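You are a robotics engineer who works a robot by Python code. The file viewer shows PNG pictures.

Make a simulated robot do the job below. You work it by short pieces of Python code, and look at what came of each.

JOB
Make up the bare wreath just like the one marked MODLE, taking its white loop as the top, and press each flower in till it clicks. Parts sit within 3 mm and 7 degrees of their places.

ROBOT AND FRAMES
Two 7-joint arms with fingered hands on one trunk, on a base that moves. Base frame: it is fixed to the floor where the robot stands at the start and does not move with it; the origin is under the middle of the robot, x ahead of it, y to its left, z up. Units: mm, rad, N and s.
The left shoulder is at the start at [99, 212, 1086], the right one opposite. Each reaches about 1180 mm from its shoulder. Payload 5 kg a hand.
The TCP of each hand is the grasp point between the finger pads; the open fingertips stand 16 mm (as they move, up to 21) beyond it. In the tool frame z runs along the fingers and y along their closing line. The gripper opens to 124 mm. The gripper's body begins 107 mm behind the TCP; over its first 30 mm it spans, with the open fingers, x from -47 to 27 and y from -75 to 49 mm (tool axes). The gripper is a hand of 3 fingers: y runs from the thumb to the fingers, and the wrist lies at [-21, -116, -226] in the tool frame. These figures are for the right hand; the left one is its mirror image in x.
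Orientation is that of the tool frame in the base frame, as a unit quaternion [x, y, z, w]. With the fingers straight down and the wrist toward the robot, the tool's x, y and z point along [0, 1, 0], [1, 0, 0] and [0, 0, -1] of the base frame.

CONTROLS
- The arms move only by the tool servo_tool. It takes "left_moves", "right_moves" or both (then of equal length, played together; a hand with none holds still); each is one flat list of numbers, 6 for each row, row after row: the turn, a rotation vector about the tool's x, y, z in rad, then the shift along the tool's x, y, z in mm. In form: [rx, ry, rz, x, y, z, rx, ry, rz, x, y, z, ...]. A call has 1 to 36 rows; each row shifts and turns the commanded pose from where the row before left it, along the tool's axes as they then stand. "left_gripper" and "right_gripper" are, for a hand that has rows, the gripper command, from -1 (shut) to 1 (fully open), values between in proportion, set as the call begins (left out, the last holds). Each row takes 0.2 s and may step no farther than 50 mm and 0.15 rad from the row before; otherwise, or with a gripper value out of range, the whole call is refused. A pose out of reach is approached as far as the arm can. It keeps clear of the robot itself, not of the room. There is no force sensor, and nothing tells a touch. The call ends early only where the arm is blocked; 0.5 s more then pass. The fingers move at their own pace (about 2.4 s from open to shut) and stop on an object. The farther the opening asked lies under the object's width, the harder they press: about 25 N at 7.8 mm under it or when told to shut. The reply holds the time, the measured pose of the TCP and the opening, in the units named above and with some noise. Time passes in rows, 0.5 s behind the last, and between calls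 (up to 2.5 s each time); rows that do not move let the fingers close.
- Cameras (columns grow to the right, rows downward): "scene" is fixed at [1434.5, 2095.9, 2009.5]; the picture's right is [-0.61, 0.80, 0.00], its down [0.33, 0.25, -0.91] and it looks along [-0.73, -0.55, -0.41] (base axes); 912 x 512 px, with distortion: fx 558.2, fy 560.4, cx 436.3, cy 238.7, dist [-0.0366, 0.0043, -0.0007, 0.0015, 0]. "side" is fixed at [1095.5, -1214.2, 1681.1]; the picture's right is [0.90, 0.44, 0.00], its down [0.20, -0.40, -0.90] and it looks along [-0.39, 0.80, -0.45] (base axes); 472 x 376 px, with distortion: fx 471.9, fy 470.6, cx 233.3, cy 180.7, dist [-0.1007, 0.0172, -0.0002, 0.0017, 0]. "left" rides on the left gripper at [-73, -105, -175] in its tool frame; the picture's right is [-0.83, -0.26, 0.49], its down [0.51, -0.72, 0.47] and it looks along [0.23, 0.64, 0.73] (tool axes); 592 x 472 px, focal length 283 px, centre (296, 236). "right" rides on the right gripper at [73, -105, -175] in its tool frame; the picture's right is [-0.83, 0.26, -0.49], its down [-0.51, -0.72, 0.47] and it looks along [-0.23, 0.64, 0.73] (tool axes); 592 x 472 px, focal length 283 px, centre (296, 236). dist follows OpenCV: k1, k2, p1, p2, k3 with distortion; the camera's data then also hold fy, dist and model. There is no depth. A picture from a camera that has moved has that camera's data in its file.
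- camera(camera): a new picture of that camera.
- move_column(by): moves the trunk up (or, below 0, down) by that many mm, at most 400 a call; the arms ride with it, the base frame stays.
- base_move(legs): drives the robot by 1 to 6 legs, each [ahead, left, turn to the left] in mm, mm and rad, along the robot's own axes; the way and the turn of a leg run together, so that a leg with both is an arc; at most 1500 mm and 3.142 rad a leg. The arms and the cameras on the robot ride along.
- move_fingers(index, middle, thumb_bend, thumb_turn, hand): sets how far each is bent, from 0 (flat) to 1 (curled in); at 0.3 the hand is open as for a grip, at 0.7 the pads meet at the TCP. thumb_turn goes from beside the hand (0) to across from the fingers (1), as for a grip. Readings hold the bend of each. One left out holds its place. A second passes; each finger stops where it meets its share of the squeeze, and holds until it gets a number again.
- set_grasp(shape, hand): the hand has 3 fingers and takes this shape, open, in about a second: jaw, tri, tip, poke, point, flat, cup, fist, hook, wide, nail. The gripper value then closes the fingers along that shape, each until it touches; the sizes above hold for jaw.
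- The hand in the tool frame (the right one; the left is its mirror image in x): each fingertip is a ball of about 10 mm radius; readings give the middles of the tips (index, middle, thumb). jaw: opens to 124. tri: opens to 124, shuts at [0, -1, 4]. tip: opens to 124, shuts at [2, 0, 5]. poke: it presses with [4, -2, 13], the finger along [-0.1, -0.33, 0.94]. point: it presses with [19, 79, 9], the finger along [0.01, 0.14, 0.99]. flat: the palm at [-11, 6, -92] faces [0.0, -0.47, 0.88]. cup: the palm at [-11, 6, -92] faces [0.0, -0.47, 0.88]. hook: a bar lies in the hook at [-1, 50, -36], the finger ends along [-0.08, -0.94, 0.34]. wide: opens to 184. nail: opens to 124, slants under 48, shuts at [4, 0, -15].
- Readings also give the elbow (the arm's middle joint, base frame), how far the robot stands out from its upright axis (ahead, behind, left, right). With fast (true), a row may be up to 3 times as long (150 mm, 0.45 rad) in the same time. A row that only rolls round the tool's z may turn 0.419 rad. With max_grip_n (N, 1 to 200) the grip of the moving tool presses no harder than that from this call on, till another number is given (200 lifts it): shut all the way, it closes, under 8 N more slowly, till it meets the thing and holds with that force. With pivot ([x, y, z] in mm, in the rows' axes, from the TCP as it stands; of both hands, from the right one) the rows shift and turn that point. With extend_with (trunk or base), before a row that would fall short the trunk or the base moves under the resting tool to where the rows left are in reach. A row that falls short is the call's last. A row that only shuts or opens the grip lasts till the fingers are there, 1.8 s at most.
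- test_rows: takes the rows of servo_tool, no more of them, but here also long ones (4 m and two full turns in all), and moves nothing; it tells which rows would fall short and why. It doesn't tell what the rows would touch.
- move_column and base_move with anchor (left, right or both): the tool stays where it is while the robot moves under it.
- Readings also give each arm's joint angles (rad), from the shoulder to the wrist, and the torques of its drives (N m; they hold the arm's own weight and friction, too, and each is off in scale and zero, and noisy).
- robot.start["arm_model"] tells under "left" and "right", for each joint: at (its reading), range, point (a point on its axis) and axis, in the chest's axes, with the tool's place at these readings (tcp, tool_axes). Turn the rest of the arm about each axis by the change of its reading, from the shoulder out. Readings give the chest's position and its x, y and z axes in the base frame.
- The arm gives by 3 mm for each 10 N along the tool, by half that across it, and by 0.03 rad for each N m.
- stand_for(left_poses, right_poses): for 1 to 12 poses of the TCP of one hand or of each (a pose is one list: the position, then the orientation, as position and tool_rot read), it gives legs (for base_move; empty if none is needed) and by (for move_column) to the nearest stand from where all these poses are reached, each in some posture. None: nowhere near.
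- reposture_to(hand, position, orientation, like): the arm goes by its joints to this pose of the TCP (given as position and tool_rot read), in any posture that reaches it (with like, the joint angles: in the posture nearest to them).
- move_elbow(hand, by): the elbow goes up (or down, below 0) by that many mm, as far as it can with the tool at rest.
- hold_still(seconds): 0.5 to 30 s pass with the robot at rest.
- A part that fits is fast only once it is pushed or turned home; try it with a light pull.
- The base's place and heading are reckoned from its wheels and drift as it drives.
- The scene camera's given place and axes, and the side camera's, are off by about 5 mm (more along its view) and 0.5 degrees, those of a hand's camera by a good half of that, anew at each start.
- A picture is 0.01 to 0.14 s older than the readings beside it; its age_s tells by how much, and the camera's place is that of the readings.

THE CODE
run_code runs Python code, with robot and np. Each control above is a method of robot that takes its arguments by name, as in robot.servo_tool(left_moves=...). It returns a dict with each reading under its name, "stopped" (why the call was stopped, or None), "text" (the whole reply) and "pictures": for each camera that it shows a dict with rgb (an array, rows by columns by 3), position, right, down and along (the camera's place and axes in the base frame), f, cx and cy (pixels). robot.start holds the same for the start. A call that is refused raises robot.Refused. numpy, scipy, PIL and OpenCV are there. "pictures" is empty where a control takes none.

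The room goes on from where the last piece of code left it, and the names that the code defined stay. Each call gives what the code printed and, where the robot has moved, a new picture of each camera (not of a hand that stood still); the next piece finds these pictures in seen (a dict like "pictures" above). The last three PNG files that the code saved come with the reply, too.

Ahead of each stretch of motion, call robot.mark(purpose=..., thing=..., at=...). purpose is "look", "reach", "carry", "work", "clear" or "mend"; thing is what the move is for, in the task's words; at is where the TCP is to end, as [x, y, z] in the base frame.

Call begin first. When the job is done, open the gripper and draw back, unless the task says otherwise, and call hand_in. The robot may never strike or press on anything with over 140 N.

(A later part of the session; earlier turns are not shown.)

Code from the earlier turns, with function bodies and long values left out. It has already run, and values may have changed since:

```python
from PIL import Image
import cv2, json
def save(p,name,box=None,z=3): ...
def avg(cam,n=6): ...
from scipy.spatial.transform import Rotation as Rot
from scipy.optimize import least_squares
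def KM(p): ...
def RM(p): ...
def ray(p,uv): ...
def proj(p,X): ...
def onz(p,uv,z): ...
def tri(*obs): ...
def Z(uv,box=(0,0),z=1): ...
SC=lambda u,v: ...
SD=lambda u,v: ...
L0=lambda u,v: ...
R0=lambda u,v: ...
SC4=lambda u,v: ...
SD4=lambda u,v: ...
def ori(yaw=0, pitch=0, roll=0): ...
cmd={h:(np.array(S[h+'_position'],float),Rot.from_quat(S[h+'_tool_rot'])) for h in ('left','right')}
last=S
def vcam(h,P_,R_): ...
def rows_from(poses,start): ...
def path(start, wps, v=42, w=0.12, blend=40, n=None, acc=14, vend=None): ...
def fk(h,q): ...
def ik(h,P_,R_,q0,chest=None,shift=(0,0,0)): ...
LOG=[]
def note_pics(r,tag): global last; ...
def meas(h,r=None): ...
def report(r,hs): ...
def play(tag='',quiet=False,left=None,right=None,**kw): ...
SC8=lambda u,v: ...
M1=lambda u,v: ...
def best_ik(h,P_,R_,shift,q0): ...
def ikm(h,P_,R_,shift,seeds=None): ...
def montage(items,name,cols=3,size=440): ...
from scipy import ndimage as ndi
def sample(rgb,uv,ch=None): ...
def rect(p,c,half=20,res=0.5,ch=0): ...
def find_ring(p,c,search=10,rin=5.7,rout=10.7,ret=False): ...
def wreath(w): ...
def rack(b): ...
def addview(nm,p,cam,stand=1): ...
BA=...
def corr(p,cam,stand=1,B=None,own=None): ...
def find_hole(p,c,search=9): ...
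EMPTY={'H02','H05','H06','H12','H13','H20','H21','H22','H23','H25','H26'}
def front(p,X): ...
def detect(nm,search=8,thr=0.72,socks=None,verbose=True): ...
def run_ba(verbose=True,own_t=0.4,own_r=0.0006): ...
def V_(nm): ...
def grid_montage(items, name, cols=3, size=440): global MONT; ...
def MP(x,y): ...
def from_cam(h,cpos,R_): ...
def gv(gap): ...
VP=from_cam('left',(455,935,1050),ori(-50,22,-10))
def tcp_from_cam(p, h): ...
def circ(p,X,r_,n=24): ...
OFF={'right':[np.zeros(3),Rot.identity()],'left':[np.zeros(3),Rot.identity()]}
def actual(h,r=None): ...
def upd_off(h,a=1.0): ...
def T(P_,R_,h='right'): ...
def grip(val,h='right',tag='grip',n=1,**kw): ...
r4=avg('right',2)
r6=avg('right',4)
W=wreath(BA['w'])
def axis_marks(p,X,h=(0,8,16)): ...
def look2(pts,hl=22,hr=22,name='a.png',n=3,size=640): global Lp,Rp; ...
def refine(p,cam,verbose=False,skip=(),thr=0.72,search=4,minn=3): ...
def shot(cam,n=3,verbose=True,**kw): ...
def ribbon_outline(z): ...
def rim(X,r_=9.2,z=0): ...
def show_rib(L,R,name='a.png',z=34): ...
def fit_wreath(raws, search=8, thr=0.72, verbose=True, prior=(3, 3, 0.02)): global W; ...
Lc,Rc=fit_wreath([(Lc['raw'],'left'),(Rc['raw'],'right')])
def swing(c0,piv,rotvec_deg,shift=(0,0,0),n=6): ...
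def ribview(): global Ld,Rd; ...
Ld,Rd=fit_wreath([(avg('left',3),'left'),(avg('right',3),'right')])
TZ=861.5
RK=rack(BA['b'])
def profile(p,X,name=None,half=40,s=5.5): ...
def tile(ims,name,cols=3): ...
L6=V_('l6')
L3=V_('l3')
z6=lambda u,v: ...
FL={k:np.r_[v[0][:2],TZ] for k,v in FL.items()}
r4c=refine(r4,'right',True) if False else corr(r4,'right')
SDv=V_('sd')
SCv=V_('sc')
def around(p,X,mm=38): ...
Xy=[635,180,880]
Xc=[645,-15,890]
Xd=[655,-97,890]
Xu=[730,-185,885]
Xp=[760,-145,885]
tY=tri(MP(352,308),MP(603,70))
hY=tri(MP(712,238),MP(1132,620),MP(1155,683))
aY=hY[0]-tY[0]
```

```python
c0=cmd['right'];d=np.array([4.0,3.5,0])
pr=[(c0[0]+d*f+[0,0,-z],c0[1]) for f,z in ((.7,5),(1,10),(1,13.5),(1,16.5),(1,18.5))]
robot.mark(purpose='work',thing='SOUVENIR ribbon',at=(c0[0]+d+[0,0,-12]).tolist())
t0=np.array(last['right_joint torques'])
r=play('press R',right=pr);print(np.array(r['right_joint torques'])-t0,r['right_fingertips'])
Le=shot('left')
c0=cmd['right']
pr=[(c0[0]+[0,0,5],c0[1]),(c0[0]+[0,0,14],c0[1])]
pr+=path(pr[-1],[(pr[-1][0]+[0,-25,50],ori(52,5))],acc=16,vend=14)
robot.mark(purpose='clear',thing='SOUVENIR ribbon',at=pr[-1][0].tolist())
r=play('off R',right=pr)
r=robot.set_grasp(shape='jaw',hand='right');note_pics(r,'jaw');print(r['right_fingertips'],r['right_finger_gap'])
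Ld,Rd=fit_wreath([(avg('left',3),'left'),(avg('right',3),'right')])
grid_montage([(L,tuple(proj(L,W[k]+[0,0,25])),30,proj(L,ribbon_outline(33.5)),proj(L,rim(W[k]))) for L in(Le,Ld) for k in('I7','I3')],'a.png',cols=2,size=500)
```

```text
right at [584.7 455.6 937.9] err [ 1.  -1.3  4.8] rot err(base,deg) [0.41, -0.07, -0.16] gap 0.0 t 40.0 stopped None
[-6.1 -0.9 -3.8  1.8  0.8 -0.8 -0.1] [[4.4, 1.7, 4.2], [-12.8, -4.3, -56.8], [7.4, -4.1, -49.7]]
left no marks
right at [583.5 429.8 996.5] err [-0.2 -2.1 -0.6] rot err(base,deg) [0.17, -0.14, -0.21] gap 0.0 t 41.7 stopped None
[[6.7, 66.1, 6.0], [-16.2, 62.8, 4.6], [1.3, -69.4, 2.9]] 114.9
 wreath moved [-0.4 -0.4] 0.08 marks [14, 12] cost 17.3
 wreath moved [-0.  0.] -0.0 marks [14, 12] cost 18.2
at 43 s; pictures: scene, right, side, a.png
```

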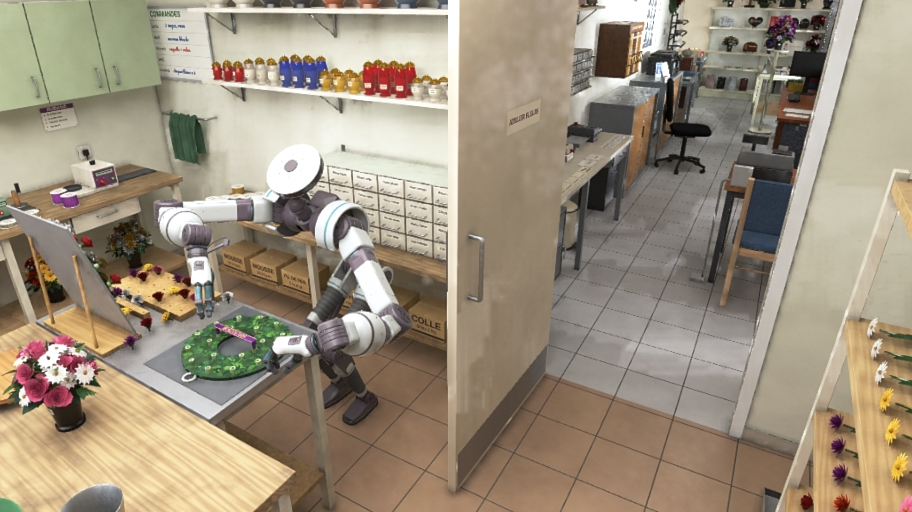

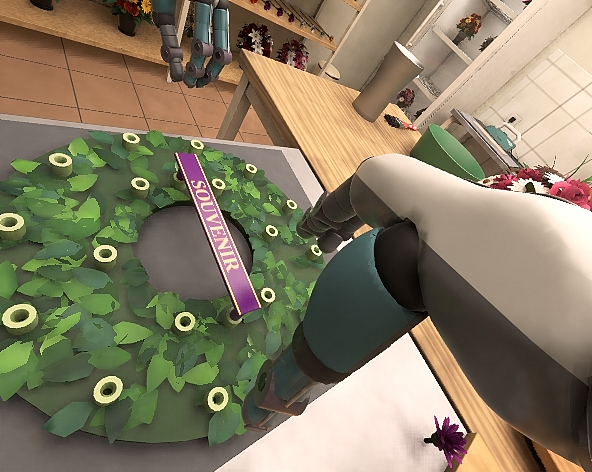

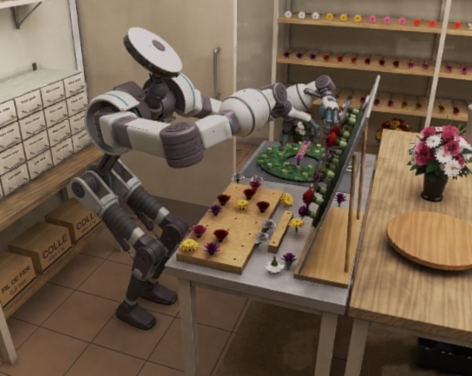

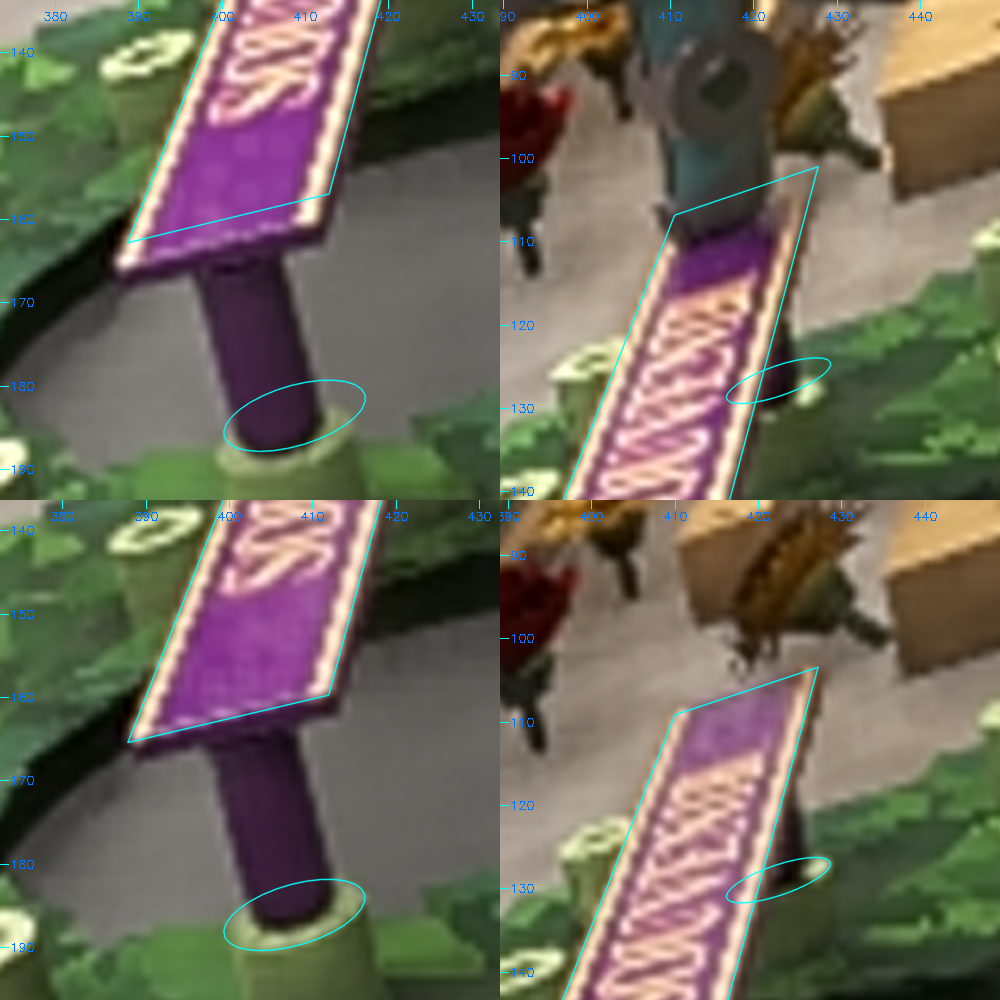

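```python
def on_tool_plane(p,uv,P_,R_,x):
    o,v=ray(p,uv);o=R_.inv().apply(o-P_);v=R_.inv().apply(v);return o+v*(x-o[0])/v[0]
P6,R6=tcp_from_cam(r6,'right')
for nm,uv,x in [('dip',(398,457),18),('pip',(322,358),20),('mcp',(280,110),15),('thumb ip',(662,320),12),('thumb mcp',(690,110),12)]:
    print(nm,on_tool_plane(L6,Z(uv,(290,20),4.6),P6,R6,x))
for uv in [(272,360),(250,150),(235,90),(250,30),(365,455)]: print('finger back',on_tool_plane(L6,Z(uv,(290,20),4.6),P6,R6,8))
for uv in [(668,440),(712,320),(722,200),(756,90),(742,0)]: print('thumb back',on_tool_plane(L6,Z(uv,(290,20),4.6),P6,R6,0))
for e in LOG: print(e['tag'],e['r']['right_finger_gap'],e['r']['right_bend'])
```

```text
dip [ 18.   31.6 -12.8]
pip [ 20.   42.5 -43. ]
mcp [ 15.   36.8 -97.4]
thumb ip [ 12.  -33.  -21.9]
thumb mcp [ 12.  -45.1 -61.5]
finger back [  8.   58.6 -45.3]
finger back [  8.   48.2 -92.6]
finger back [   8.    47.5 -105.6]
finger back [   8.    40.1 -115.1]
finger back [  8.   42.3 -13.7]
thumb back [  0.  -28.8   9.2]
thumb back [  0.  -42.4 -15.4]
thumb back [  0.  -48.1 -40. ]
thumb back [  0.  -57.4 -58.6]
thumb back [  0. -57. -76.]
look model 123.8 [0.3, 0.3, 0.3, 0.97]
base 123.8 [0.3, 0.3, 0.3, 0.97]
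over ribbon 45.5 [0.55, 0.55, 0.56, 1.0]
down 45.5 [0.55, 0.55, 0.56, 1.0]
grip 22.1 [0.63, 0.63, 0.62, 1.0]
ribbon hover 21.0 [0.64, 0.64, 0.63, 1.0]
ribbon in 21.1 [0.64, 0.64, 0.63, 1.0]
ribbon press 21.1 [0.65, 0.65, 0.63, 1.0]
ribbon press2 13.4 [0.71, 0.71, 0.67, 1.0]
ribbon pull 5.2 [0.71, 0.72, 0.73, 1.0]
ribbon swing 3.5 [0.71, 0.71, 0.72, 1.0]
ribbon swing2 2.0 [0.7, 0.71, 0.72, 1.0]
ribbon lower 1.9 [0.7, 0.71, 0.72, 1.0]
ribbon upright 0.0 [0.7, 0.71, 0.72, 1.0]
grip 51.4 [0.53, 0.53, 0.54, 1.0]
above S 51.7 [0.53, 0.53, 0.54, 1.0]
poke 0.0 [0.69, 0.91, 1.0, 0.92]
press S 0.0 [0.72, 0.93, 1.0, 1.0]
above R 0.0 [0.71, 0.93, 1.0, 1.0]
press R 0.0 [0.7, 0.93, 1.0, 1.0]
off R 0.0 [0.71, 0.93, 1.0, 1.0]
jaw 114.9 [0.33, 0.36, 0.23, 0.98]
at 43 s; pictures: none, as the robot has not moved
```

```python
def hand_spheres(gap):
    t=gap/2+10;out=[]
    def chain(pts):
        for (a,ra),(b,rb) in zip(pts[:-1],pts[1:]):
            a=np.array(a,float);b=np.array(b,float);n=max(int(np.linalg.norm(b-a)/7),1)
            for f in np.arange(n+1)/n: out.append(np.r_[a+(b-a)*f,ra+(rb-ra)*f])
    for x0,x1 in((8,8),(-15.5,-19)):
        chain([((x0,t,4.6),10),((x0,t+12-0.12*(t-20),-13),11.5),((x1,42.5+.65*(t-20),-44),14),((x1,37,-97),14)])
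    chain([((0,-t,3.8),10),((0,-33-.72*(t-22),-22),12),((0,-45-.4*(t-22),-62),16),((0,-42,-105),25)])
    chain([((-8,12,-122),32),((-12,-30,-155),36),((-18,-70,-190),38),((-21,-116,-226),52)])
    out.append(np.array([73,-105,-175,25.]))
    return np.array(out)
def d_cyl(P,tip,a,r_,z0,z1):
    v=P-tip;z=v@a;rr=np.linalg.norm(v-z[:,None]*a,axis=1);dz=np.maximum(z0-z,z-z1);dr=rr-r_
    return np.minimum(np.maximum(dz,dr),0)+np.hypot(np.maximum(dz,0),np.maximum(dr,0))
def d_box(P,c,M,h):
    q=np.abs((P-c)@M)-h;return np.linalg.norm(np.maximum(q,0),axis=1)+np.minimum(q.max(1),0)
UP=np.array([0,0,1.]);RZ=lambda d:Rot.from_euler('z',d,degrees=True).as_matrix()
def unit(v): v=np.array(v,float);return v/np.linalg.norm(v)
TZ=862.3
FLW={}
for k,c in dict(H00='yellow',H01='pink',H03='purple',H04='red',H10='purple',H11='red',H14='yellow',H15='red',H16='pink',H24='red').items(): FLW[k]=dict(col=c,tip=RK[k]-[0,0,16],ax=UP)
for k,c in dict(GA='grey',GB='grey',PA='purple',RA='red',YA='yellow').items(): FLW[k]=dict(col=c,tip=np.r_[FL[k][:2],TZ],ax=UP)
hY=tri((V_('r3'),(209.3,445.5)),(SDv,(287.8,198.8)));print(hY,hY[0]-tY[0])
FLW['YL']=dict(col='yellow',tip=np.array([614.6,194.8,864.]),ax=unit(hY[0]-tY[0]))
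FLW['GC']=dict(col='grey',tip=np.array([634,-13,863.]),ax=unit([15.5,1.7,38]))
FLW['GD']=dict(col='grey',tip=np.array([643,-92,863.]),ax=unit([15.5,1.7,38]))
FLW['PB']=dict(col='purple',tip=np.array([768,-172,864.]),ax=unit([-7,33,25]))
FLW['GU']=dict(col='grey',tip=np.array([732.4,-185,908.3]),ax=-UP)
# easel
e_tl,e_tr,e_bl=np.array([884,250,1337.]),np.array([931,-167,1339.]),np.array([762,214,876.])
eu=unit(e_tr-e_tl);ev=e_tl-e_bl;ev=unit(ev-eu*(ev@eu));en=np.cross(eu,ev);en*=-np.sign(en[0])
mh=[tri((V_('r0'),Z(a,(0,0),2.4)),(V_('m1'),Z(b,(0,0),3.2)))[0] for a,b in [((212,408),(370,675)),((362,553),(513,827)),((522,622),(688,882)),((683,628),(852,852)),((80,180),(320,445)),((315,322),(518,562)),((487,507),(655,740)),((693,509),(861,719)),((1032,213),(1068,447)),((700,46),(858,345))]]
mh=np.array(mh);mcen=(mh[4]+mh[8])/2*0+mh[6]+ev*95;print(mh,(mh-e_bl)@en,mcen)
MODH=[mcen+160*(np.sin(np.radians(15+30*i))*eu+np.cos(np.radians(15+30*i))*ev) for i in range(12)]+[mcen+95*(np.sin(np.radians(a))*eu+np.cos(np.radians(a))*ev) for a in(0,60,90,120,180,240,270,300)]
PLACED={}
def clearance(P_,R_,gap,skip=(),extra=None):
    S_=hand_spheres(gap)
    if extra is not None: S_=np.vstack([S_,extra])
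    P=P_+R_.apply(S_[:,:3]);r_=S_[:,3];D={}
    for k,f in FLW.items():
        if k not in skip: D[k]=np.minimum(d_cyl(P,f['tip'],f['ax'],23,27,46),d_cyl(P,f['tip'],f['ax'],7,0,27))
    for k in PLACED:
        if k not in skip: D[k]=d_cyl(P,W[k],UP,23,11,30)
    D['ribbon']=d_box(P,(W['I3']+W['I7'])/2+[0,0,32],RZ(np.degrees(BA['w'][3])),np.array([12.5,100,2]))
    D['rack']=d_box(P,np.array([532.4,-17.6,875.4]),RZ(6.37),np.array([99,239,13]))
    D['bar']=d_box(P,np.array([684.5,-1,875.4]),RZ(6.2),np.array([14.5,107,13]))
    D['table']=d_box(P,np.array([634,250,840.]),RZ(6.4),np.array([260,525,22.3]))
    D['easel']=d_box(P,e_bl+eu*210+ev*238-en*4,np.c_[eu,ev,en],np.array([212,242,5]))
    D['easel foot']=d_box(P,np.array([848,14,869.]),RZ(6.4),np.array([80,212,8]))
    D['model']=np.min([d_cyl(P,h,en,25,-45,5) for h in MODH],0)
    D['sockets']=np.min([d_cyl(P,W[k],UP,9.5,-30,0) for k in W],0)
    D['left hand']=np.min([np.linalg.norm(P-q,axis=1)-s for q,s in zip(VP[0]+VP[1].apply(hand_spheres(8)[:,:3]*[-1,1,1]),hand_spheres(8)[:,3])],0)
    res=sorted((float((v-r_).min()),k) for k,v in D.items() if k not in skip)
    return res[0]
def grasp_pose(f,yaw,hz=41.0):
    # TCP on the flower axis; fingertip centres 4.5 mm lower
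    return f['tip']+f['ax']*hz,ori(yaw)
yaws=list(range(-40,131,10));print('     ',yaws)
for k in FLW:
    if FLW[k]['ax'][2]>0.99: print(k,[round(clearance(*grasp_pose(FLW[k],y),60,skip=(k,'rack','table'))[0]) for y in yaws])
```

```text
(array([641.6, 180.7, 889.6]), array([0.6, 0.6])) [ 27.  -14.1  26.6]
[[ 759.3  121.7 1024.1]
 [ 754.7   48.7  984.8]
 [ 763.2  -32.8  985.1]
 [ 781.8 -102.9 1025.3]
 [ 763.7  164.6 1098.4]
 [ 774.6   92.4 1087.7]
 [ 776.4   10.2 1039.5]
 [ 795.1  -70.1 1088.3]
 [ 824.3  -93.9 1248.8]
 [ 814.    14.9 1230.2]] [51.3 53.1 53.8 54.  61.9 56.4 50.8 54.3 70.9 64.3] [ 801.1   13.4 1131.1]
      [-40, -30, -20, -10, 0, 10, 20, 30, 40, 50, 60, 70, 80, 90, 100, 110, 120, 130]
H00 [9, 2, -4, -8, -9, -6, -10, -11, -7, 0, 2, -5, -8, -9, -6, -10, -11, -7]
H01 [0, 2, -4, -8, -9, -6, -10, -11, -7, 0, 7, 4, -2, -5, -5, -3, 2, 8]
H03 [15, 23, 30, 37, 37, 29, 22, 18, 16, 9, 2, -5, -8, -9, -6, -10, -11, -7]
H04 [0, 2, -4, -8, -9, -6, -10, -11, -7, 0, 7, 4, -2, -5, -5, -3, 2, 8]
H10 [15, 10, 4, -2, -5, -5, -3, 2, 8, 9, 2, -5, -8, -9, -6, -10, -11, -7]
H11 [0, 7, 4, -2, -5, -5, -3, 2, 8, 15, 10, 4, -2, -5, -5, -3, 2, 8]
H14 [9, 2, -4, -8, -9, -6, -10, -11, -7, 0, 2, -5, -8, -9, -6, -10, -11, -7]
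H15 [0, 7, 14, 16, 21, 27, 31, 24, 17, 9, 2, -5, -8, -9, -6, -10, -11, -7]
H16 [0, 7, 15, 23, 30, 37, 39, 32, 25, 17, 10, 4, -2, -5, -5, -3, 1, 1]
H24 [11, 10, 4, -2, -5, -5, -3, 2, 8, 15, 23, 30, 36, 30, 25, 21, 18, 16]
GA [15, 7, 1, -2, -2, -1, -3, -3, 0, 6, 14, 22, 29, 36, 44, 45, 38, 30]
GB [-3, 4, 10, 5, 2, 2, 4, 9, 15, 22, 22, 15, 8, 3, 0, -1, 2, 7]
PA [-11, -10, -9, -7, -7, -8, -11, -17, -30, -42, -49, -48, -47, -46, -55, -36, -22, -18]
RA [10, 6, 3, 1, 0, 0, -2, -2, 0, 5, 12, 14, 9, 1, -18, -37, -54, -67]
YA [-8, -10, -14, -22, -29, -32, -30, -27, -34, -32, -26, -21, -15, -8, -13, -31, -49, -39]
at 43 s; pictures: none, as the robot has not moved
```

```python
INH=np.array([-3.7,1.0,0])
def chk(poses,gap,skip=(),extra=None,start=None):
    pts=[start or cmd['right']]+list(poses);best=(1e9,'',0)
    for i,((a,ra),(b,rb)) in enumerate(zip(pts[:-1],pts[1:])):
        rv=(ra.inv()*rb).as_rotvec()
        for f in (0.33,0.67,1):
            g=gap(i) if callable(gap) else gap
            c=clearance(a+(b-a)*f,ra*Rot.from_rotvec(rv*f),g,skip,extra)
            if c[0]<best[0]: best=(round(c[0],1),c[1],i)
    return best
def reach_ok(poses,h='right'):
    t=robot.test_rows(**{h+'_moves':rows_from(poses,cmd[h])})['text']
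    ok=t.startswith('every row is in reach')
    if not ok: print(t)
    return ok
OFF['right']=[np.array([0.2,-0.9,-0.3]),Rot.identity()]
f=FLW['H24'];Rg=ori(70);Pg=f['tip']+[0,0,41.5]-Rg.apply(INH)
pr=path(cmd['right'],[(Pg+[0,60,70],ori(68)),T(Pg+[0,0,55],Rg),T(Pg,Rg)],blend=25,vend=8)
print(len(pr),chk(pr,64,skip=('H24',)),reach_ok(pr))
robot.mark(purpose='reach',thing='red flower',at=Pg.tolist())
r=play('at H24',right=pr,right_gripper=gv(64));print(r['right_fingertips'],r['right_elbow'])
Ra=shot('right');La=shot('left');A=actual('right');print(A[0]-Pg)
def flower_lines(f,z=(16,27,46),r_=(6,22,22)):
    a=f['ax'];e1=unit(np.cross(a,[0.3,1,0.1]));e2=np.cross(a,e1);t=np.linspace(0,2*np.pi,30)[:,None]
    return [f['tip']+a*zz+rr*(np.cos(t)*e1+np.sin(t)*e2) for zz,rr in zip(z,r_)]
def fl_view(p,f,mm=45): return around(p,f['tip']+f['ax']*28,mm)+tuple(proj(p,l) for l in flower_lines(f))+(proj(p,[f['tip'],f['tip']+f['ax']*46]),)
grid_montage([fl_view(Ra,f,55),fl_view(La,f,55)],'a.png',cols=2,size=600)
```

```text
14 (11.2, 'rack', 13) True
right at [588.7  61.3 913.8] err [-1.5  0.3 -0.4] rot err(base,deg) [0.13, 0.09, -0.15] gap 63.0 t 46.1 stopped None
[[7.9, 40.5, 5.1], [-15.1, 41.8, 5.2], [-0.5, -43.3, 3.0]] [219.3, -325.9, 1078.5]
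right 16 marks, rms 0.12 [-0.4  0.2 -0. ] [0.03, -0.09, 0.02]
left 14 marks, rms 0.14 [-0.3 -0.8 -0.1] [0.01, 0.03, -0.03]
[-1.6  1.  -0.2]
at 46 s; pictures: scene, right, side, a.png
```

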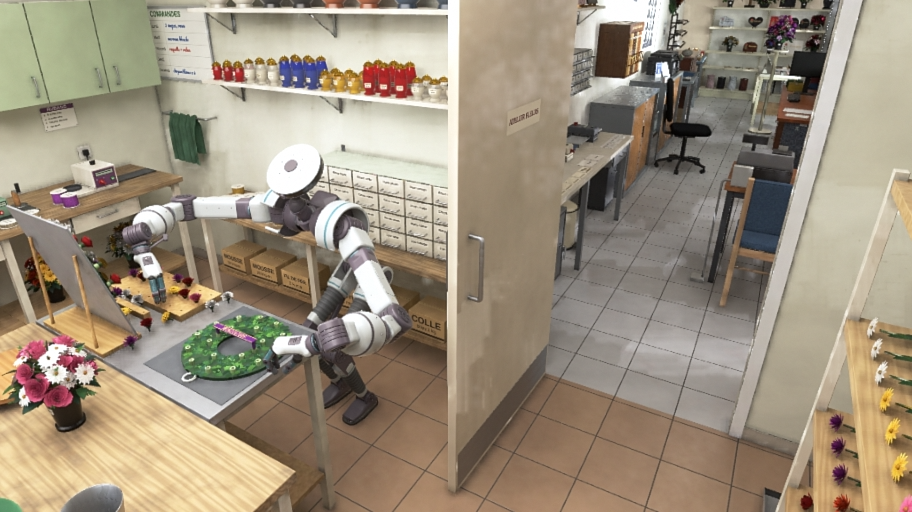

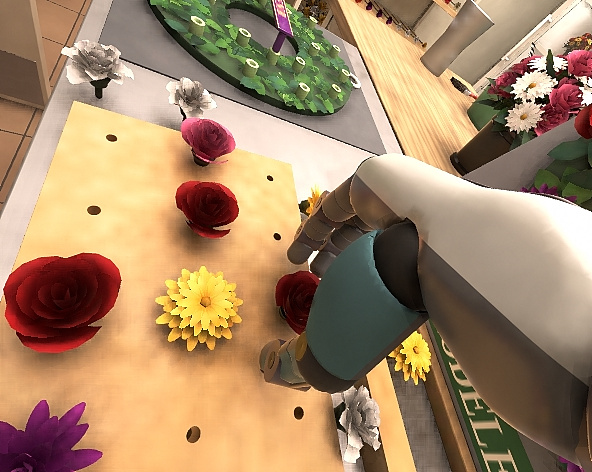

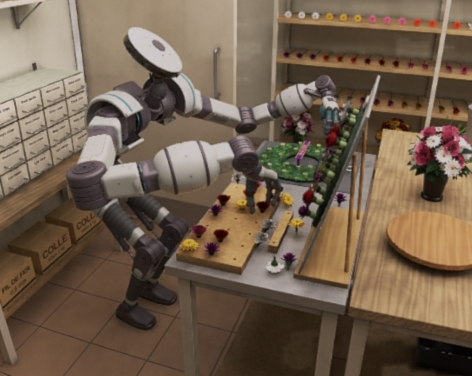

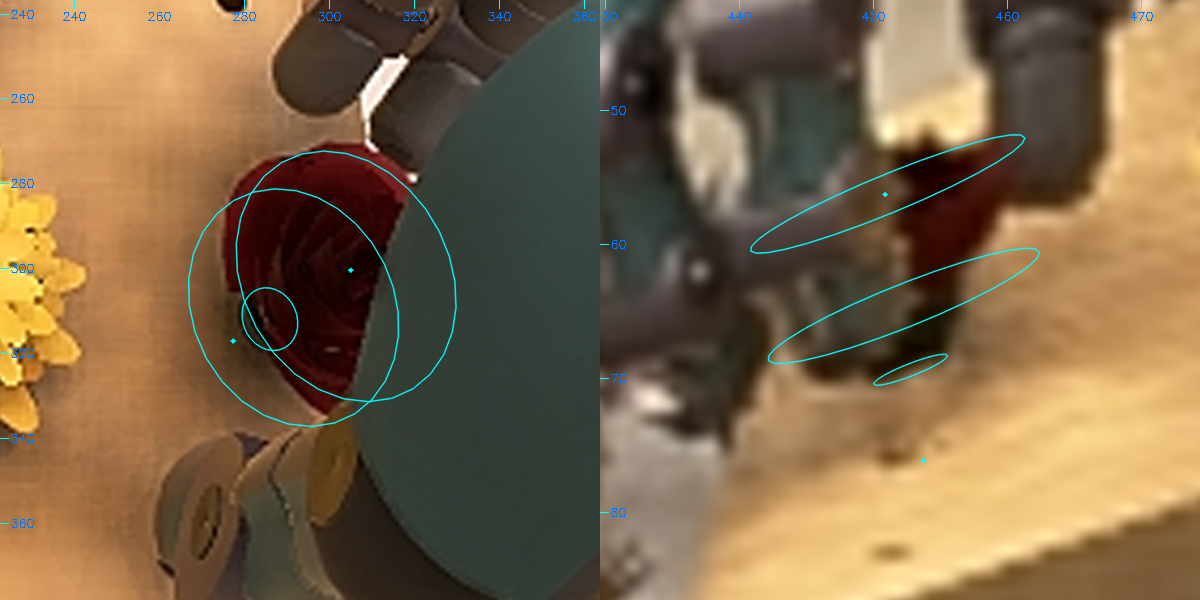

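```python
r=grip(gv(26),max_grip_n=22)
Rb=shot('right');Lb=shot('left');print(actual('right')[0]-Pg,r['right_bend'])
grid_montage([fl_view(Rb,f,55),fl_view(Lb,f,55)],'a.png',cols=2,size=600)
```

```text
right at [588.9  61.5 914.1] err [-1.3  0.5 -0.1] rot err(base,deg) [0.13, 0.09, -0.15] gap 44.3 t 47.3 stopped None
  tips [[9.4, 29.8, 4.7], [-16.2, 32.0, 4.0], [0.4, -31.7, 3.6]]
right 16 marks, rms 0.11 [-0.3  0.2 -0.1] [0.03, -0.07, 0.01]
left 14 marks, rms 0.13 [-0.2 -1.  -0.2] [0.01, 0.02, -0.02]
[-1.4  1.2  0. ] [0.57, 0.56, 0.55, 1.0]
at 47 s; pictures: scene, right, side, a.png
```

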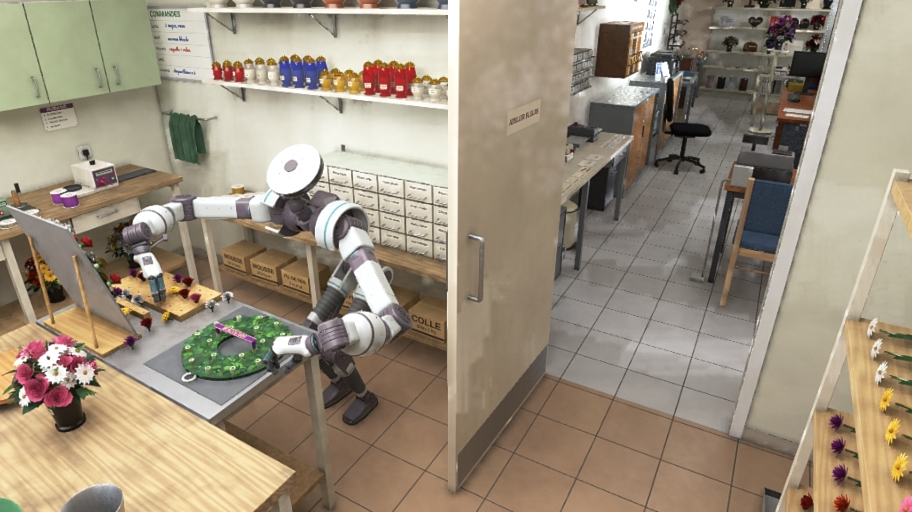

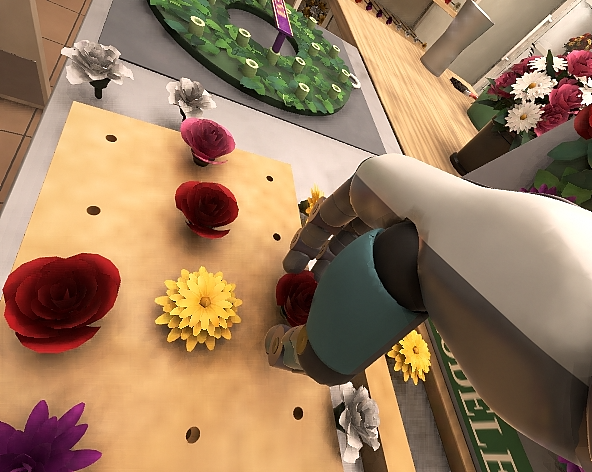

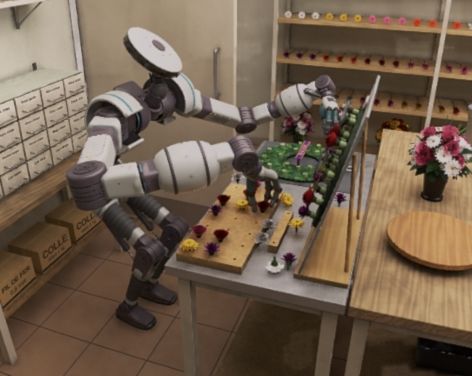

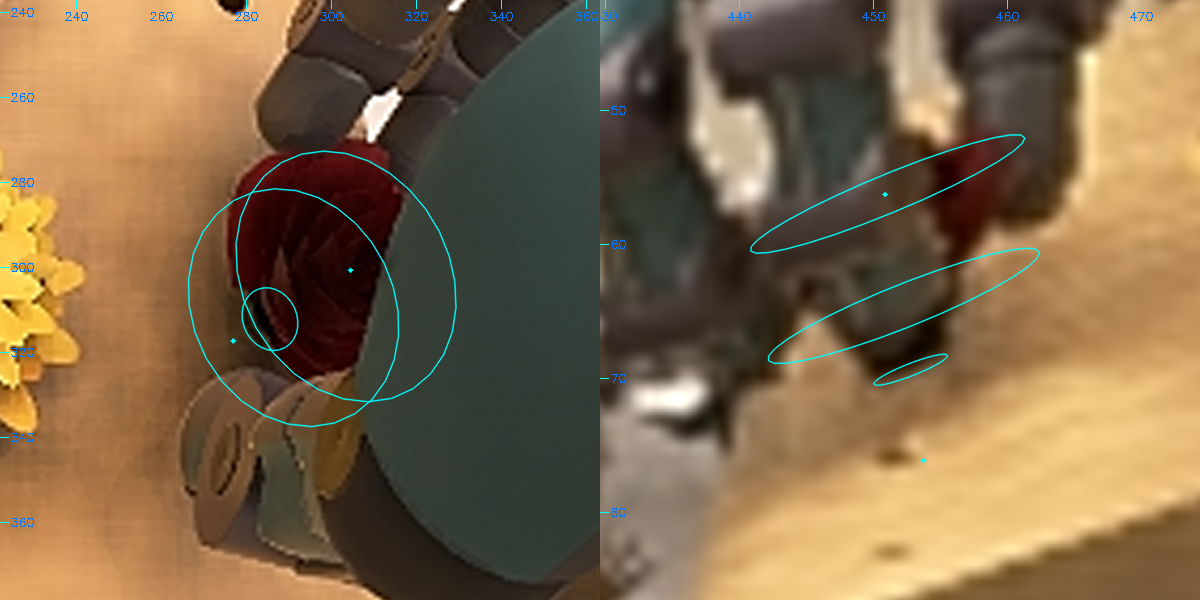

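```python
def tool_from(q,h='right'):
    c=BA[h];M=Rot.from_rotvec(c[3:]).as_matrix()@RM(q);pos=q['position']-M.T@c[:3]
    return tcp_from_cam(dict(position=pos,right=M[0],down=M[1],along=M[2]),h)
def circle3(tips):
    t=np.array(tips)[:,:2];A=2*(t[1:]-t[0]);b=(t[1:]**2).sum(1)-(t[0]**2).sum();c=np.linalg.solve(A,b);return c,np.linalg.norm(t[0]-c)
print(circle3(last['right_fingertips']))
Pt,Rt=tool_from(Rb);print('flower tip in tool at grip',Rt.inv().apply(f['tip']-Pt))
BG=Lb
del FLW['H24'];EMPTY.add('H24')
def held(tip,a=np.array([0,0,-1.])):
    return np.array([np.r_[tip+a*z,r_] for z,r_ in((2,3),(9,3),(20,8),(36,22))])
tipT=np.array([-5.5,0.5,41.5])
c0=cmd['right'];X=W['O4']
R1=ori(70);P1=X+[5,-45,42]-R1.apply(tipT)
pr=[(c0[0]+[0,0,z],c0[1]) for z in (5,14,27)]
pr+=path(pr[-1],[(c0[0]+[0,0,72],c0[1]),T(P1+[0,-40,8],R1),T(P1,R1)],blend=30,acc=20,vend=12)
print(len(pr),chk(pr[2:],44,extra=held(tipT),start=pr[2]),reach_ok(pr))
robot.mark(purpose='carry',thing='red flower',at=(X+[0,0,25]).tolist())
r=play('carry',right=pr);print(r['right_fingertips'],circle3(r['right_fingertips']))
L1=shot('left');R1p=shot('right');T1=tool_from(R1p);print(T1[0],actual('right')[0])
fg=dict(tip=T1[0]+T1[1].apply(tipT),ax=T1[1].apply([0,0,-1.]))
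grid_montage([fl_view(R1p,fg,55),fl_view(L1,fg,45)],'a.png',cols=2,size=600)
```

```text
(array([-6. ,  0.6]), np.float64(32.97222380389423))
flower tip in tool at grip [-5.9  0.8 41.1]
13 (10.3, 'rack', 0) True
right at [548.8 347.3 976.5] err [ 0.5 -0.7 -0.1] rot err(base,deg) [0.02, 0.11, -0.15] gap 43.7 t 50.4 stopped None
[[7.4, 29.8, 4.0], [-16.1, 30.9, 5.1], [0.4, -31.7, 3.6]] (array([-5.8,  0.1]), np.float64(32.44083685531921))
left 14 marks, rms 0.14 [-0.2 -0.9 -0.2] [0.0, 0.02, -0.03]
right 13 marks, rms 0.10 [-0.5  0.1  0.5] [-0.1, -0.13, 0.02]
[547.9 347.6 976.7] [548.7 347.5 977.1]
at 50 s; pictures: scene, right, side, a.png
```

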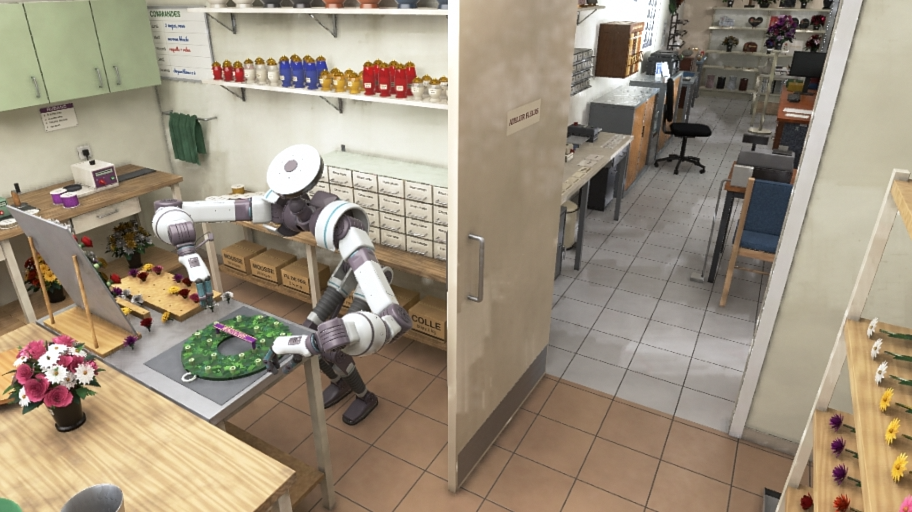

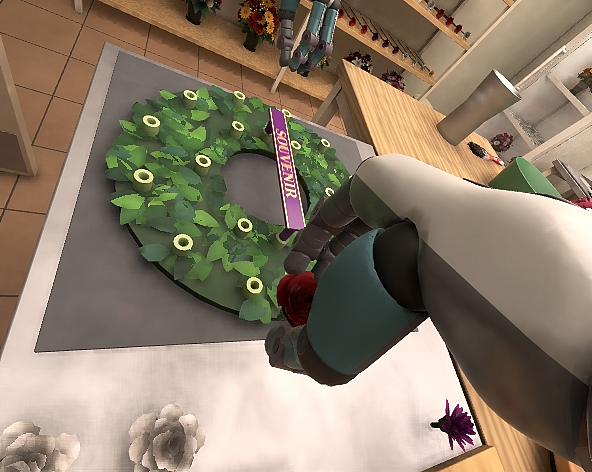

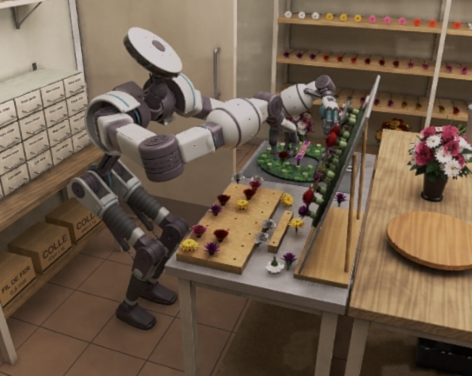

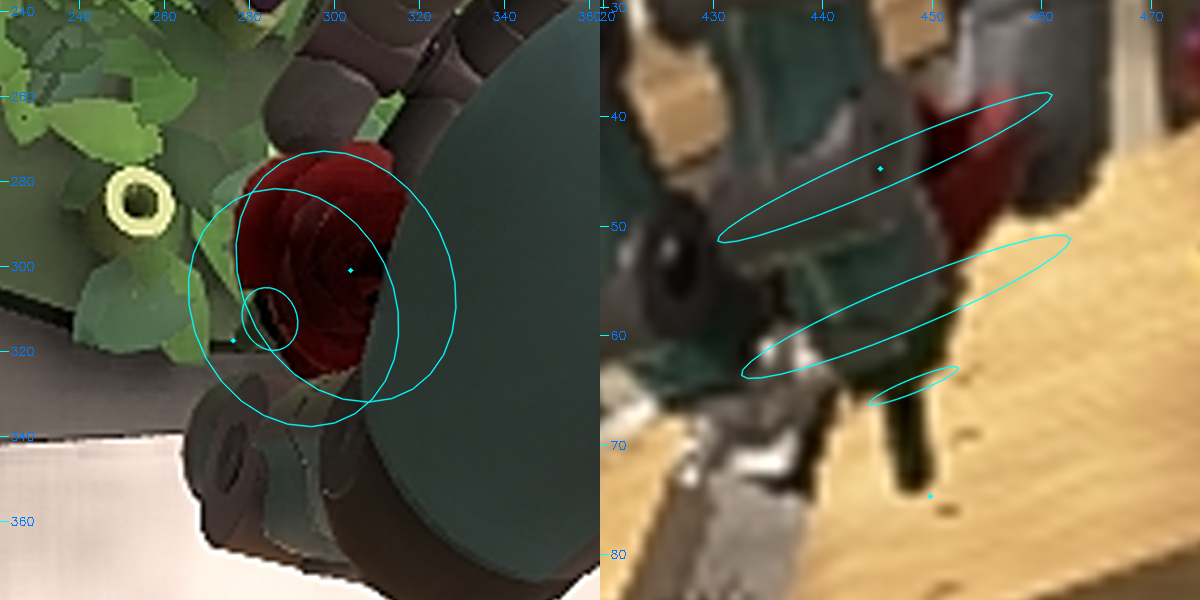

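```python
def silhouette(p,tip,a,box,parts,ss=5,sig=0.65):
    u0,v0,w,h=box;e1=unit(np.cross(a,[0.3,1,0.1]));e2=np.cross(a,e1);t=np.linspace(0,2*np.pi,16,endpoint=False)[:,None];c=np.cos(t)*e1+np.sin(t)*e2
    im=np.zeros((h*ss,w*ss),np.uint8);M=RM(p)
    for (z0,r0_),(z1,r1_) in parts:
        X=(np.vstack([tip+a*z0+r0_*c,tip+a*z1+r1_*c])-p['position'])@M.T
        uv=X[:,:2]/X[:,2:]*p['f']+[p['cx'],p['cy']]
        q=((uv-[u0,v0]+.5)*ss-.5)*16
        cv2.fillConvexPoly(im,cv2.convexHull(np.round(q).astype(np.int32)),255,cv2.LINE_AA,4)
    m=im.reshape(h,ss,w,ss).mean((1,3))/255
    return ndi.gaussian_filter(m,sig) if sig else m
PIN=[((0,2.2),(1,2.7)),((1,2.7),(16,2.7)),((16,6),(25,9.5))]
def aligned_bg(L,Bg,X):
    s=proj(L,X)-proj(Bg,X)
    return cv2.warpAffine(Bg['rgb'],np.array([[1,0,s[0]],[0,1,s[1]]],float),(592,472),flags=cv2.INTER_LINEAR,borderMode=cv2.BORDER_REPLICATE).astype(float)
def fit_pin(L,Bg,tip0,a0,rng=7,zmax=19):
    v=unit(tip0-L['position']);e1=unit(np.cross(v,a0));e2=np.cross(e1,v)
    c=proj(L,tip0+a0*8);ppm=np.linalg.norm(proj(L,tip0+e1)-proj(L,tip0));h=int(ppm*(24+rng))+2
    box=(int(c[0])-h,int(c[1])-h,2*h,2*h)
    def crop(im):
        return np.pad(im,((60,60),(60,60),(0,0)),mode='edge')[box[1]+60:box[1]+60+2*h,box[0]+60:box[0]+60+2*h].astype(float)
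    I=crop(L['rgb']);B=crop(aligned_bg(L,Bg,tip0-UP*20))
    def pose(x): return tip0+e1*x[0]+e2*x[1],Rot.from_rotvec(v*np.radians(x[2])).apply(a0)
    def cost(x,roi=None):
        tip,a=pose(x);m=silhouette(L,tip,a,box,PIN)
        if roi is None: roi=silhouette(L,tip,a,box,[((-5,7),(zmax-4,8))],sig=0)
        w=np.sqrt(roi);e=0;e0=0
        for ch in range(3):
            A=np.c_[((1-m)*B[...,ch]*w).ravel()];y=((I[...,ch]-m*(24,27,18)[ch])*w).ravel()
            g=np.clip((A[:,0]@y)/(A[:,0]@A[:,0]+1e-6),0.35,1.3);e+=(np.abs(y-g*A[:,0])**1.5).sum()
            A0=(B[...,ch]*w).ravel();y0=(I[...,ch]*w).ravel();g=np.clip(A0@y0/(A0@A0+1e-6),0.35,1.3);e0+=(np.abs(y0-g*A0)**1.5).sum()
        return e,e0,roi
    best=None
    for dx in np.arange(-rng,rng+.1,1.2):
        for dy in np.arange(-5,5.1,1.25):
            e,e0,_=cost([dx,dy,0]);s=e-e0
            if best is None or s<best[0]: best=(s,[dx,dy,0])
    from scipy.optimize import minimize
    x=np.array(best[1],float)
    for it in range(2):
        roi=cost(x)[2]
        x=minimize(lambda y:cost(y,roi)[0],x,method='Nelder-Mead',options=dict(initial_simplex=x+np.vstack([np.zeros(3),np.diag([.7,.7,3.])]),xatol=.04,fatol=1,maxfev=150)).x
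    e,e0,_=cost(x);tip,a=pose(x)
    return dict(tip=tip,ax=a,x=x,q=e/e0,v=v,e1=e1,e2=e2,L=L)
def pin_view(F,mm=30):
    L=F['L'];t=F['tip'];a=F['ax'];e=unit(np.cross(F['v'],a))
    o=[t+a*z+e*s for z,s in ((25,9.5),(16,6),(16,3),(8,3),(0,3),(0,-3),(8,-3),(16,-3),(16,-6),(25,-9.5))]
    return around(L,t+a*8,mm)+(proj(L,o),)
def solve_inhand(obs,tips,z0=41.3,hz=36.5):
    c,rad=circle3(tips);out=[]
    def un(x): return x[:3],unit([x[3],x[4],-1])
    def res(x):
        tip,a=un(x);r_=[]
        for F,(Pt,Rt) in obs:
            tw=Pt+Rt.apply(tip);aw=Rt.apply(a);d=np.linalg.norm(tw-F['L']['position'])/450
            r_+=[(tw-F['tip'])@F['e1']/(.35*d+.1),(tw-F['tip'])@F['e2']/(.5*d+.2),np.cross(aw,F['ax'])@F['v']/np.radians(2.5)]
        hc=tip+a*hz
        return np.r_[r_,(hc[:2]-c)/1.2,(tip[2]-z0)/1.2,x[3:]/np.radians(6)]
    s=least_squares(res,np.r_[c,z0,0,0]);tip,a=un(s.x);sd=np.sqrt(np.diag(np.linalg.inv(s.jac.T@s.jac)))
    print(' in hand: tip',tip,'sd',sd[:3],'tilt',np.degrees(s.x[3:]),'circle',c,round(rad,1),'cost %.1f'%s.cost)
    return tip,a
F1=fit_pin(L1,BG,fg['tip'],fg['ax']);print(F1['x'],F1['q'])
tipT,axT=solve_inhand([(F1,T1)],last['right_fingertips'])
R2=ori(10);P2=X+[0,0,7]-R2.apply(tipT)
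pr=path(cmd['right'],[T(P2+[0,0,12],ori(14)),T(P2,R2)],blend=12,acc=18,vend=12)
print(len(pr),chk(pr,44,extra=held(tipT),skip=('sockets',)),reach_ok(pr))
r=play('hover',right=pr);print(r['right_fingertips'],r['right_joint torques'])
L2=shot('left');R2p=shot('right');T2=tool_from(R2p);print(T2[0],actual('right')[0])
F2=fit_pin(L2,BG,T2[0]+T2[1].apply(tipT),T2[1].apply(axT));print(F2['x'],F2['q'])
tipT,axT=solve_inhand([(F1,T1),(F2,T2)],last['right_fingertips'])
print('tip - socket',T2[0]+T2[1].apply(tipT)-X,'axis',T2[1].apply(axT)*57.3)
grid_montage([pin_view(F1),pin_view(F2)+(proj(L2,rim(X)),)],'a.png',cols=2,size=600)
```

```text
[-1.2  2.9 -1.6] 0.7164367440898256
 in hand: tip [-8.1 -1.9 39.9] sd [1.8 3.1 0.8] tilt [2.5 3.5] circle [-5.8  0.1] 32.4 cost 1.8
11 (26.3, 'ribbon', 10) True
right at [551.2 400.3 940. ] err [ 2.1  0.3 -0.1] rot err(base,deg) [0.03, -0.32, -0.02] gap 41.7 t 53.1 stopped None
[[7.4, 29.8, 4.0], [-14.5, 32.1, 5.3], [-0.8, -32.0, 3.0]] [44.29, -3.4, 16.6, -3.95, -0.58, -0.37, 0.62]
left 14 marks, rms 0.13 [-0.3 -0.9 -0.2] [0.01, 0.03, -0.03]
right 10 marks, rms 0.17 [-0.5  0.6  0.5] [0.08, -0.16, 0.04]
[549.  399.5 938.9] [550.2 399.6 940. ]
[-3.   0.7  5. ] 0.2600616506440405
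 in hand: tip [-6.6  1.  39.3] sd [0.7 0.5 0.6] tilt [-0.8 -0.9] circle [-6.8  0.2] 32.8 cost 2.0
tip - socket [2.5 2.5 6.7] axis [-1.  -1.1 57.3]
at 53 s; pictures: scene, right, side, a.png
```

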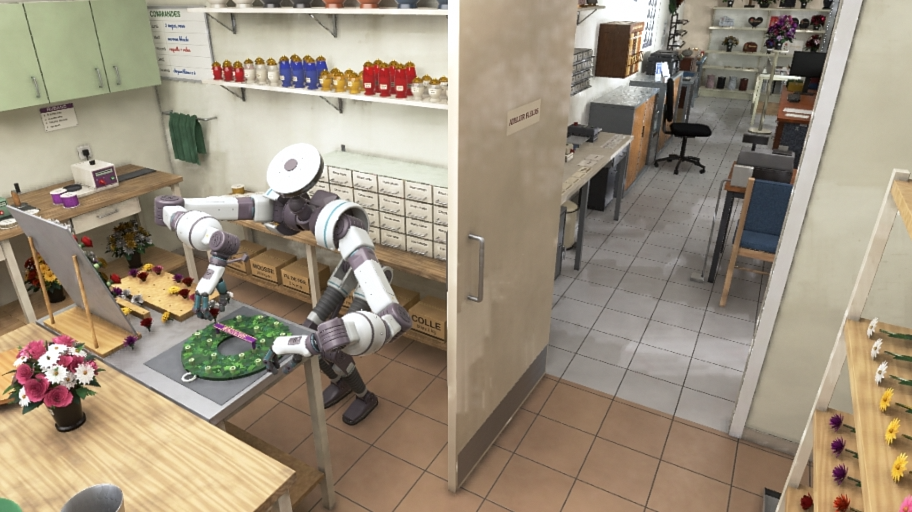

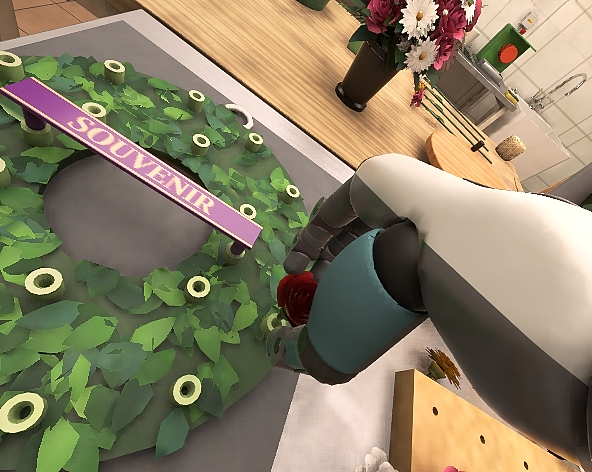

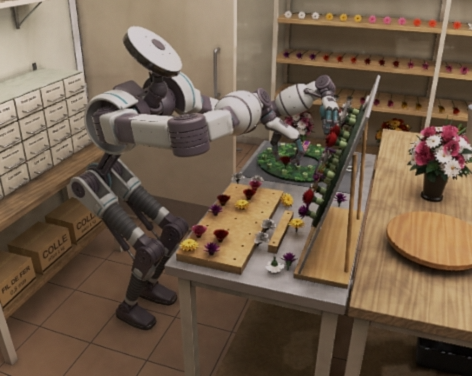

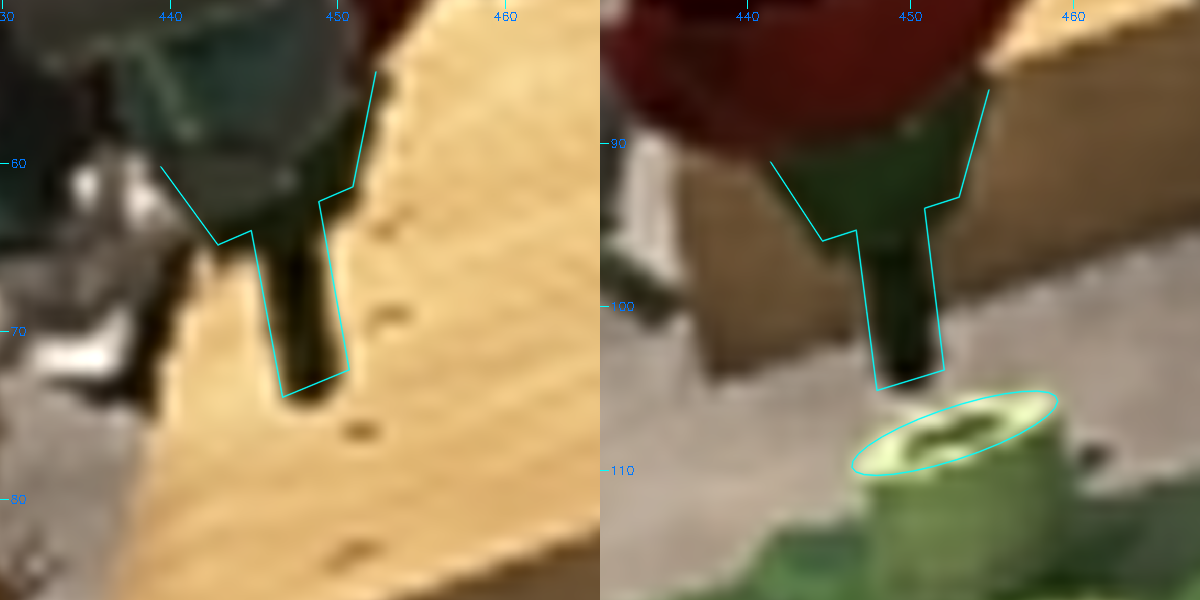

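```python
c0=cmd['right'];e=T2[0]+T2[1].apply(tipT)-X;d=np.r_[-e[:2],0]
pr=[(c0[0]+d*f_+[0,0,-z],c0[1]) for f_,z in ((.8,1.5),(1,4),(1,8),(1,12),(1,16),(1,20),(1,22.7))]
t0=np.array(last['right_joint torques']);z_seat=T2[0][2]-e[2]-16
robot.mark(purpose='work',thing='red flower',at=[float(c0[0][0]+d[0]),float(c0[0][1]+d[1]),float(z_seat)])
r=play('insert',right=pr);print(np.array(r['right_joint torques'])-t0,r['right_fingertips'])
L3_=shot('left',skip=('O4',));R3p=shot('right',skip=('O4',));T3=tool_from(R3p);print('tip - socket',T3[0]+T3[1].apply(tipT)-X)
def seat_view(L,X,mm=32):
    e=unit(np.cross(X-L['position'],UP));o=[X+UP*z+e*s for z,s in ((30,0),(30,23),(11,23),(11,10),(0,6),(0,0),(0,-6),(11,-10),(11,-23),(30,-23),(30,0))]
    return around(L,X+UP*12,mm)+(proj(L,rim(X)),proj(L,o))
grid_montage([seat_view(L3_,X),fl_view(R3p,dict(tip=X-UP*16,ax=UP),55)],'a.png',cols=2,size=600)
```

```text
right at [547.2 397.3 917.1] err [ 0.6 -0.1 -0.3] rot err(base,deg) [-0.05, -0.41, -0.02] gap 41.3 t 54.7 stopped None
[-3.1 -0.8 -1.7  0.4  0.3  0.2 -0. ] [[7.4, 29.8, 4.0], [-15.9, 32.2, 5.1], [-0.8, -32.0, 3.0]]
left 14 marks, rms 0.12 [-0.2 -0.9 -0.2] [0.01, 0.03, -0.04]
right 10 marks, rms 0.14 [-0.5 -0.1  0.3] [0.02, -0.14, -0.03]
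tip - socket [ -0.3   0.4 -14.4]
at 55 s; pictures: scene, right, side, a.png
```

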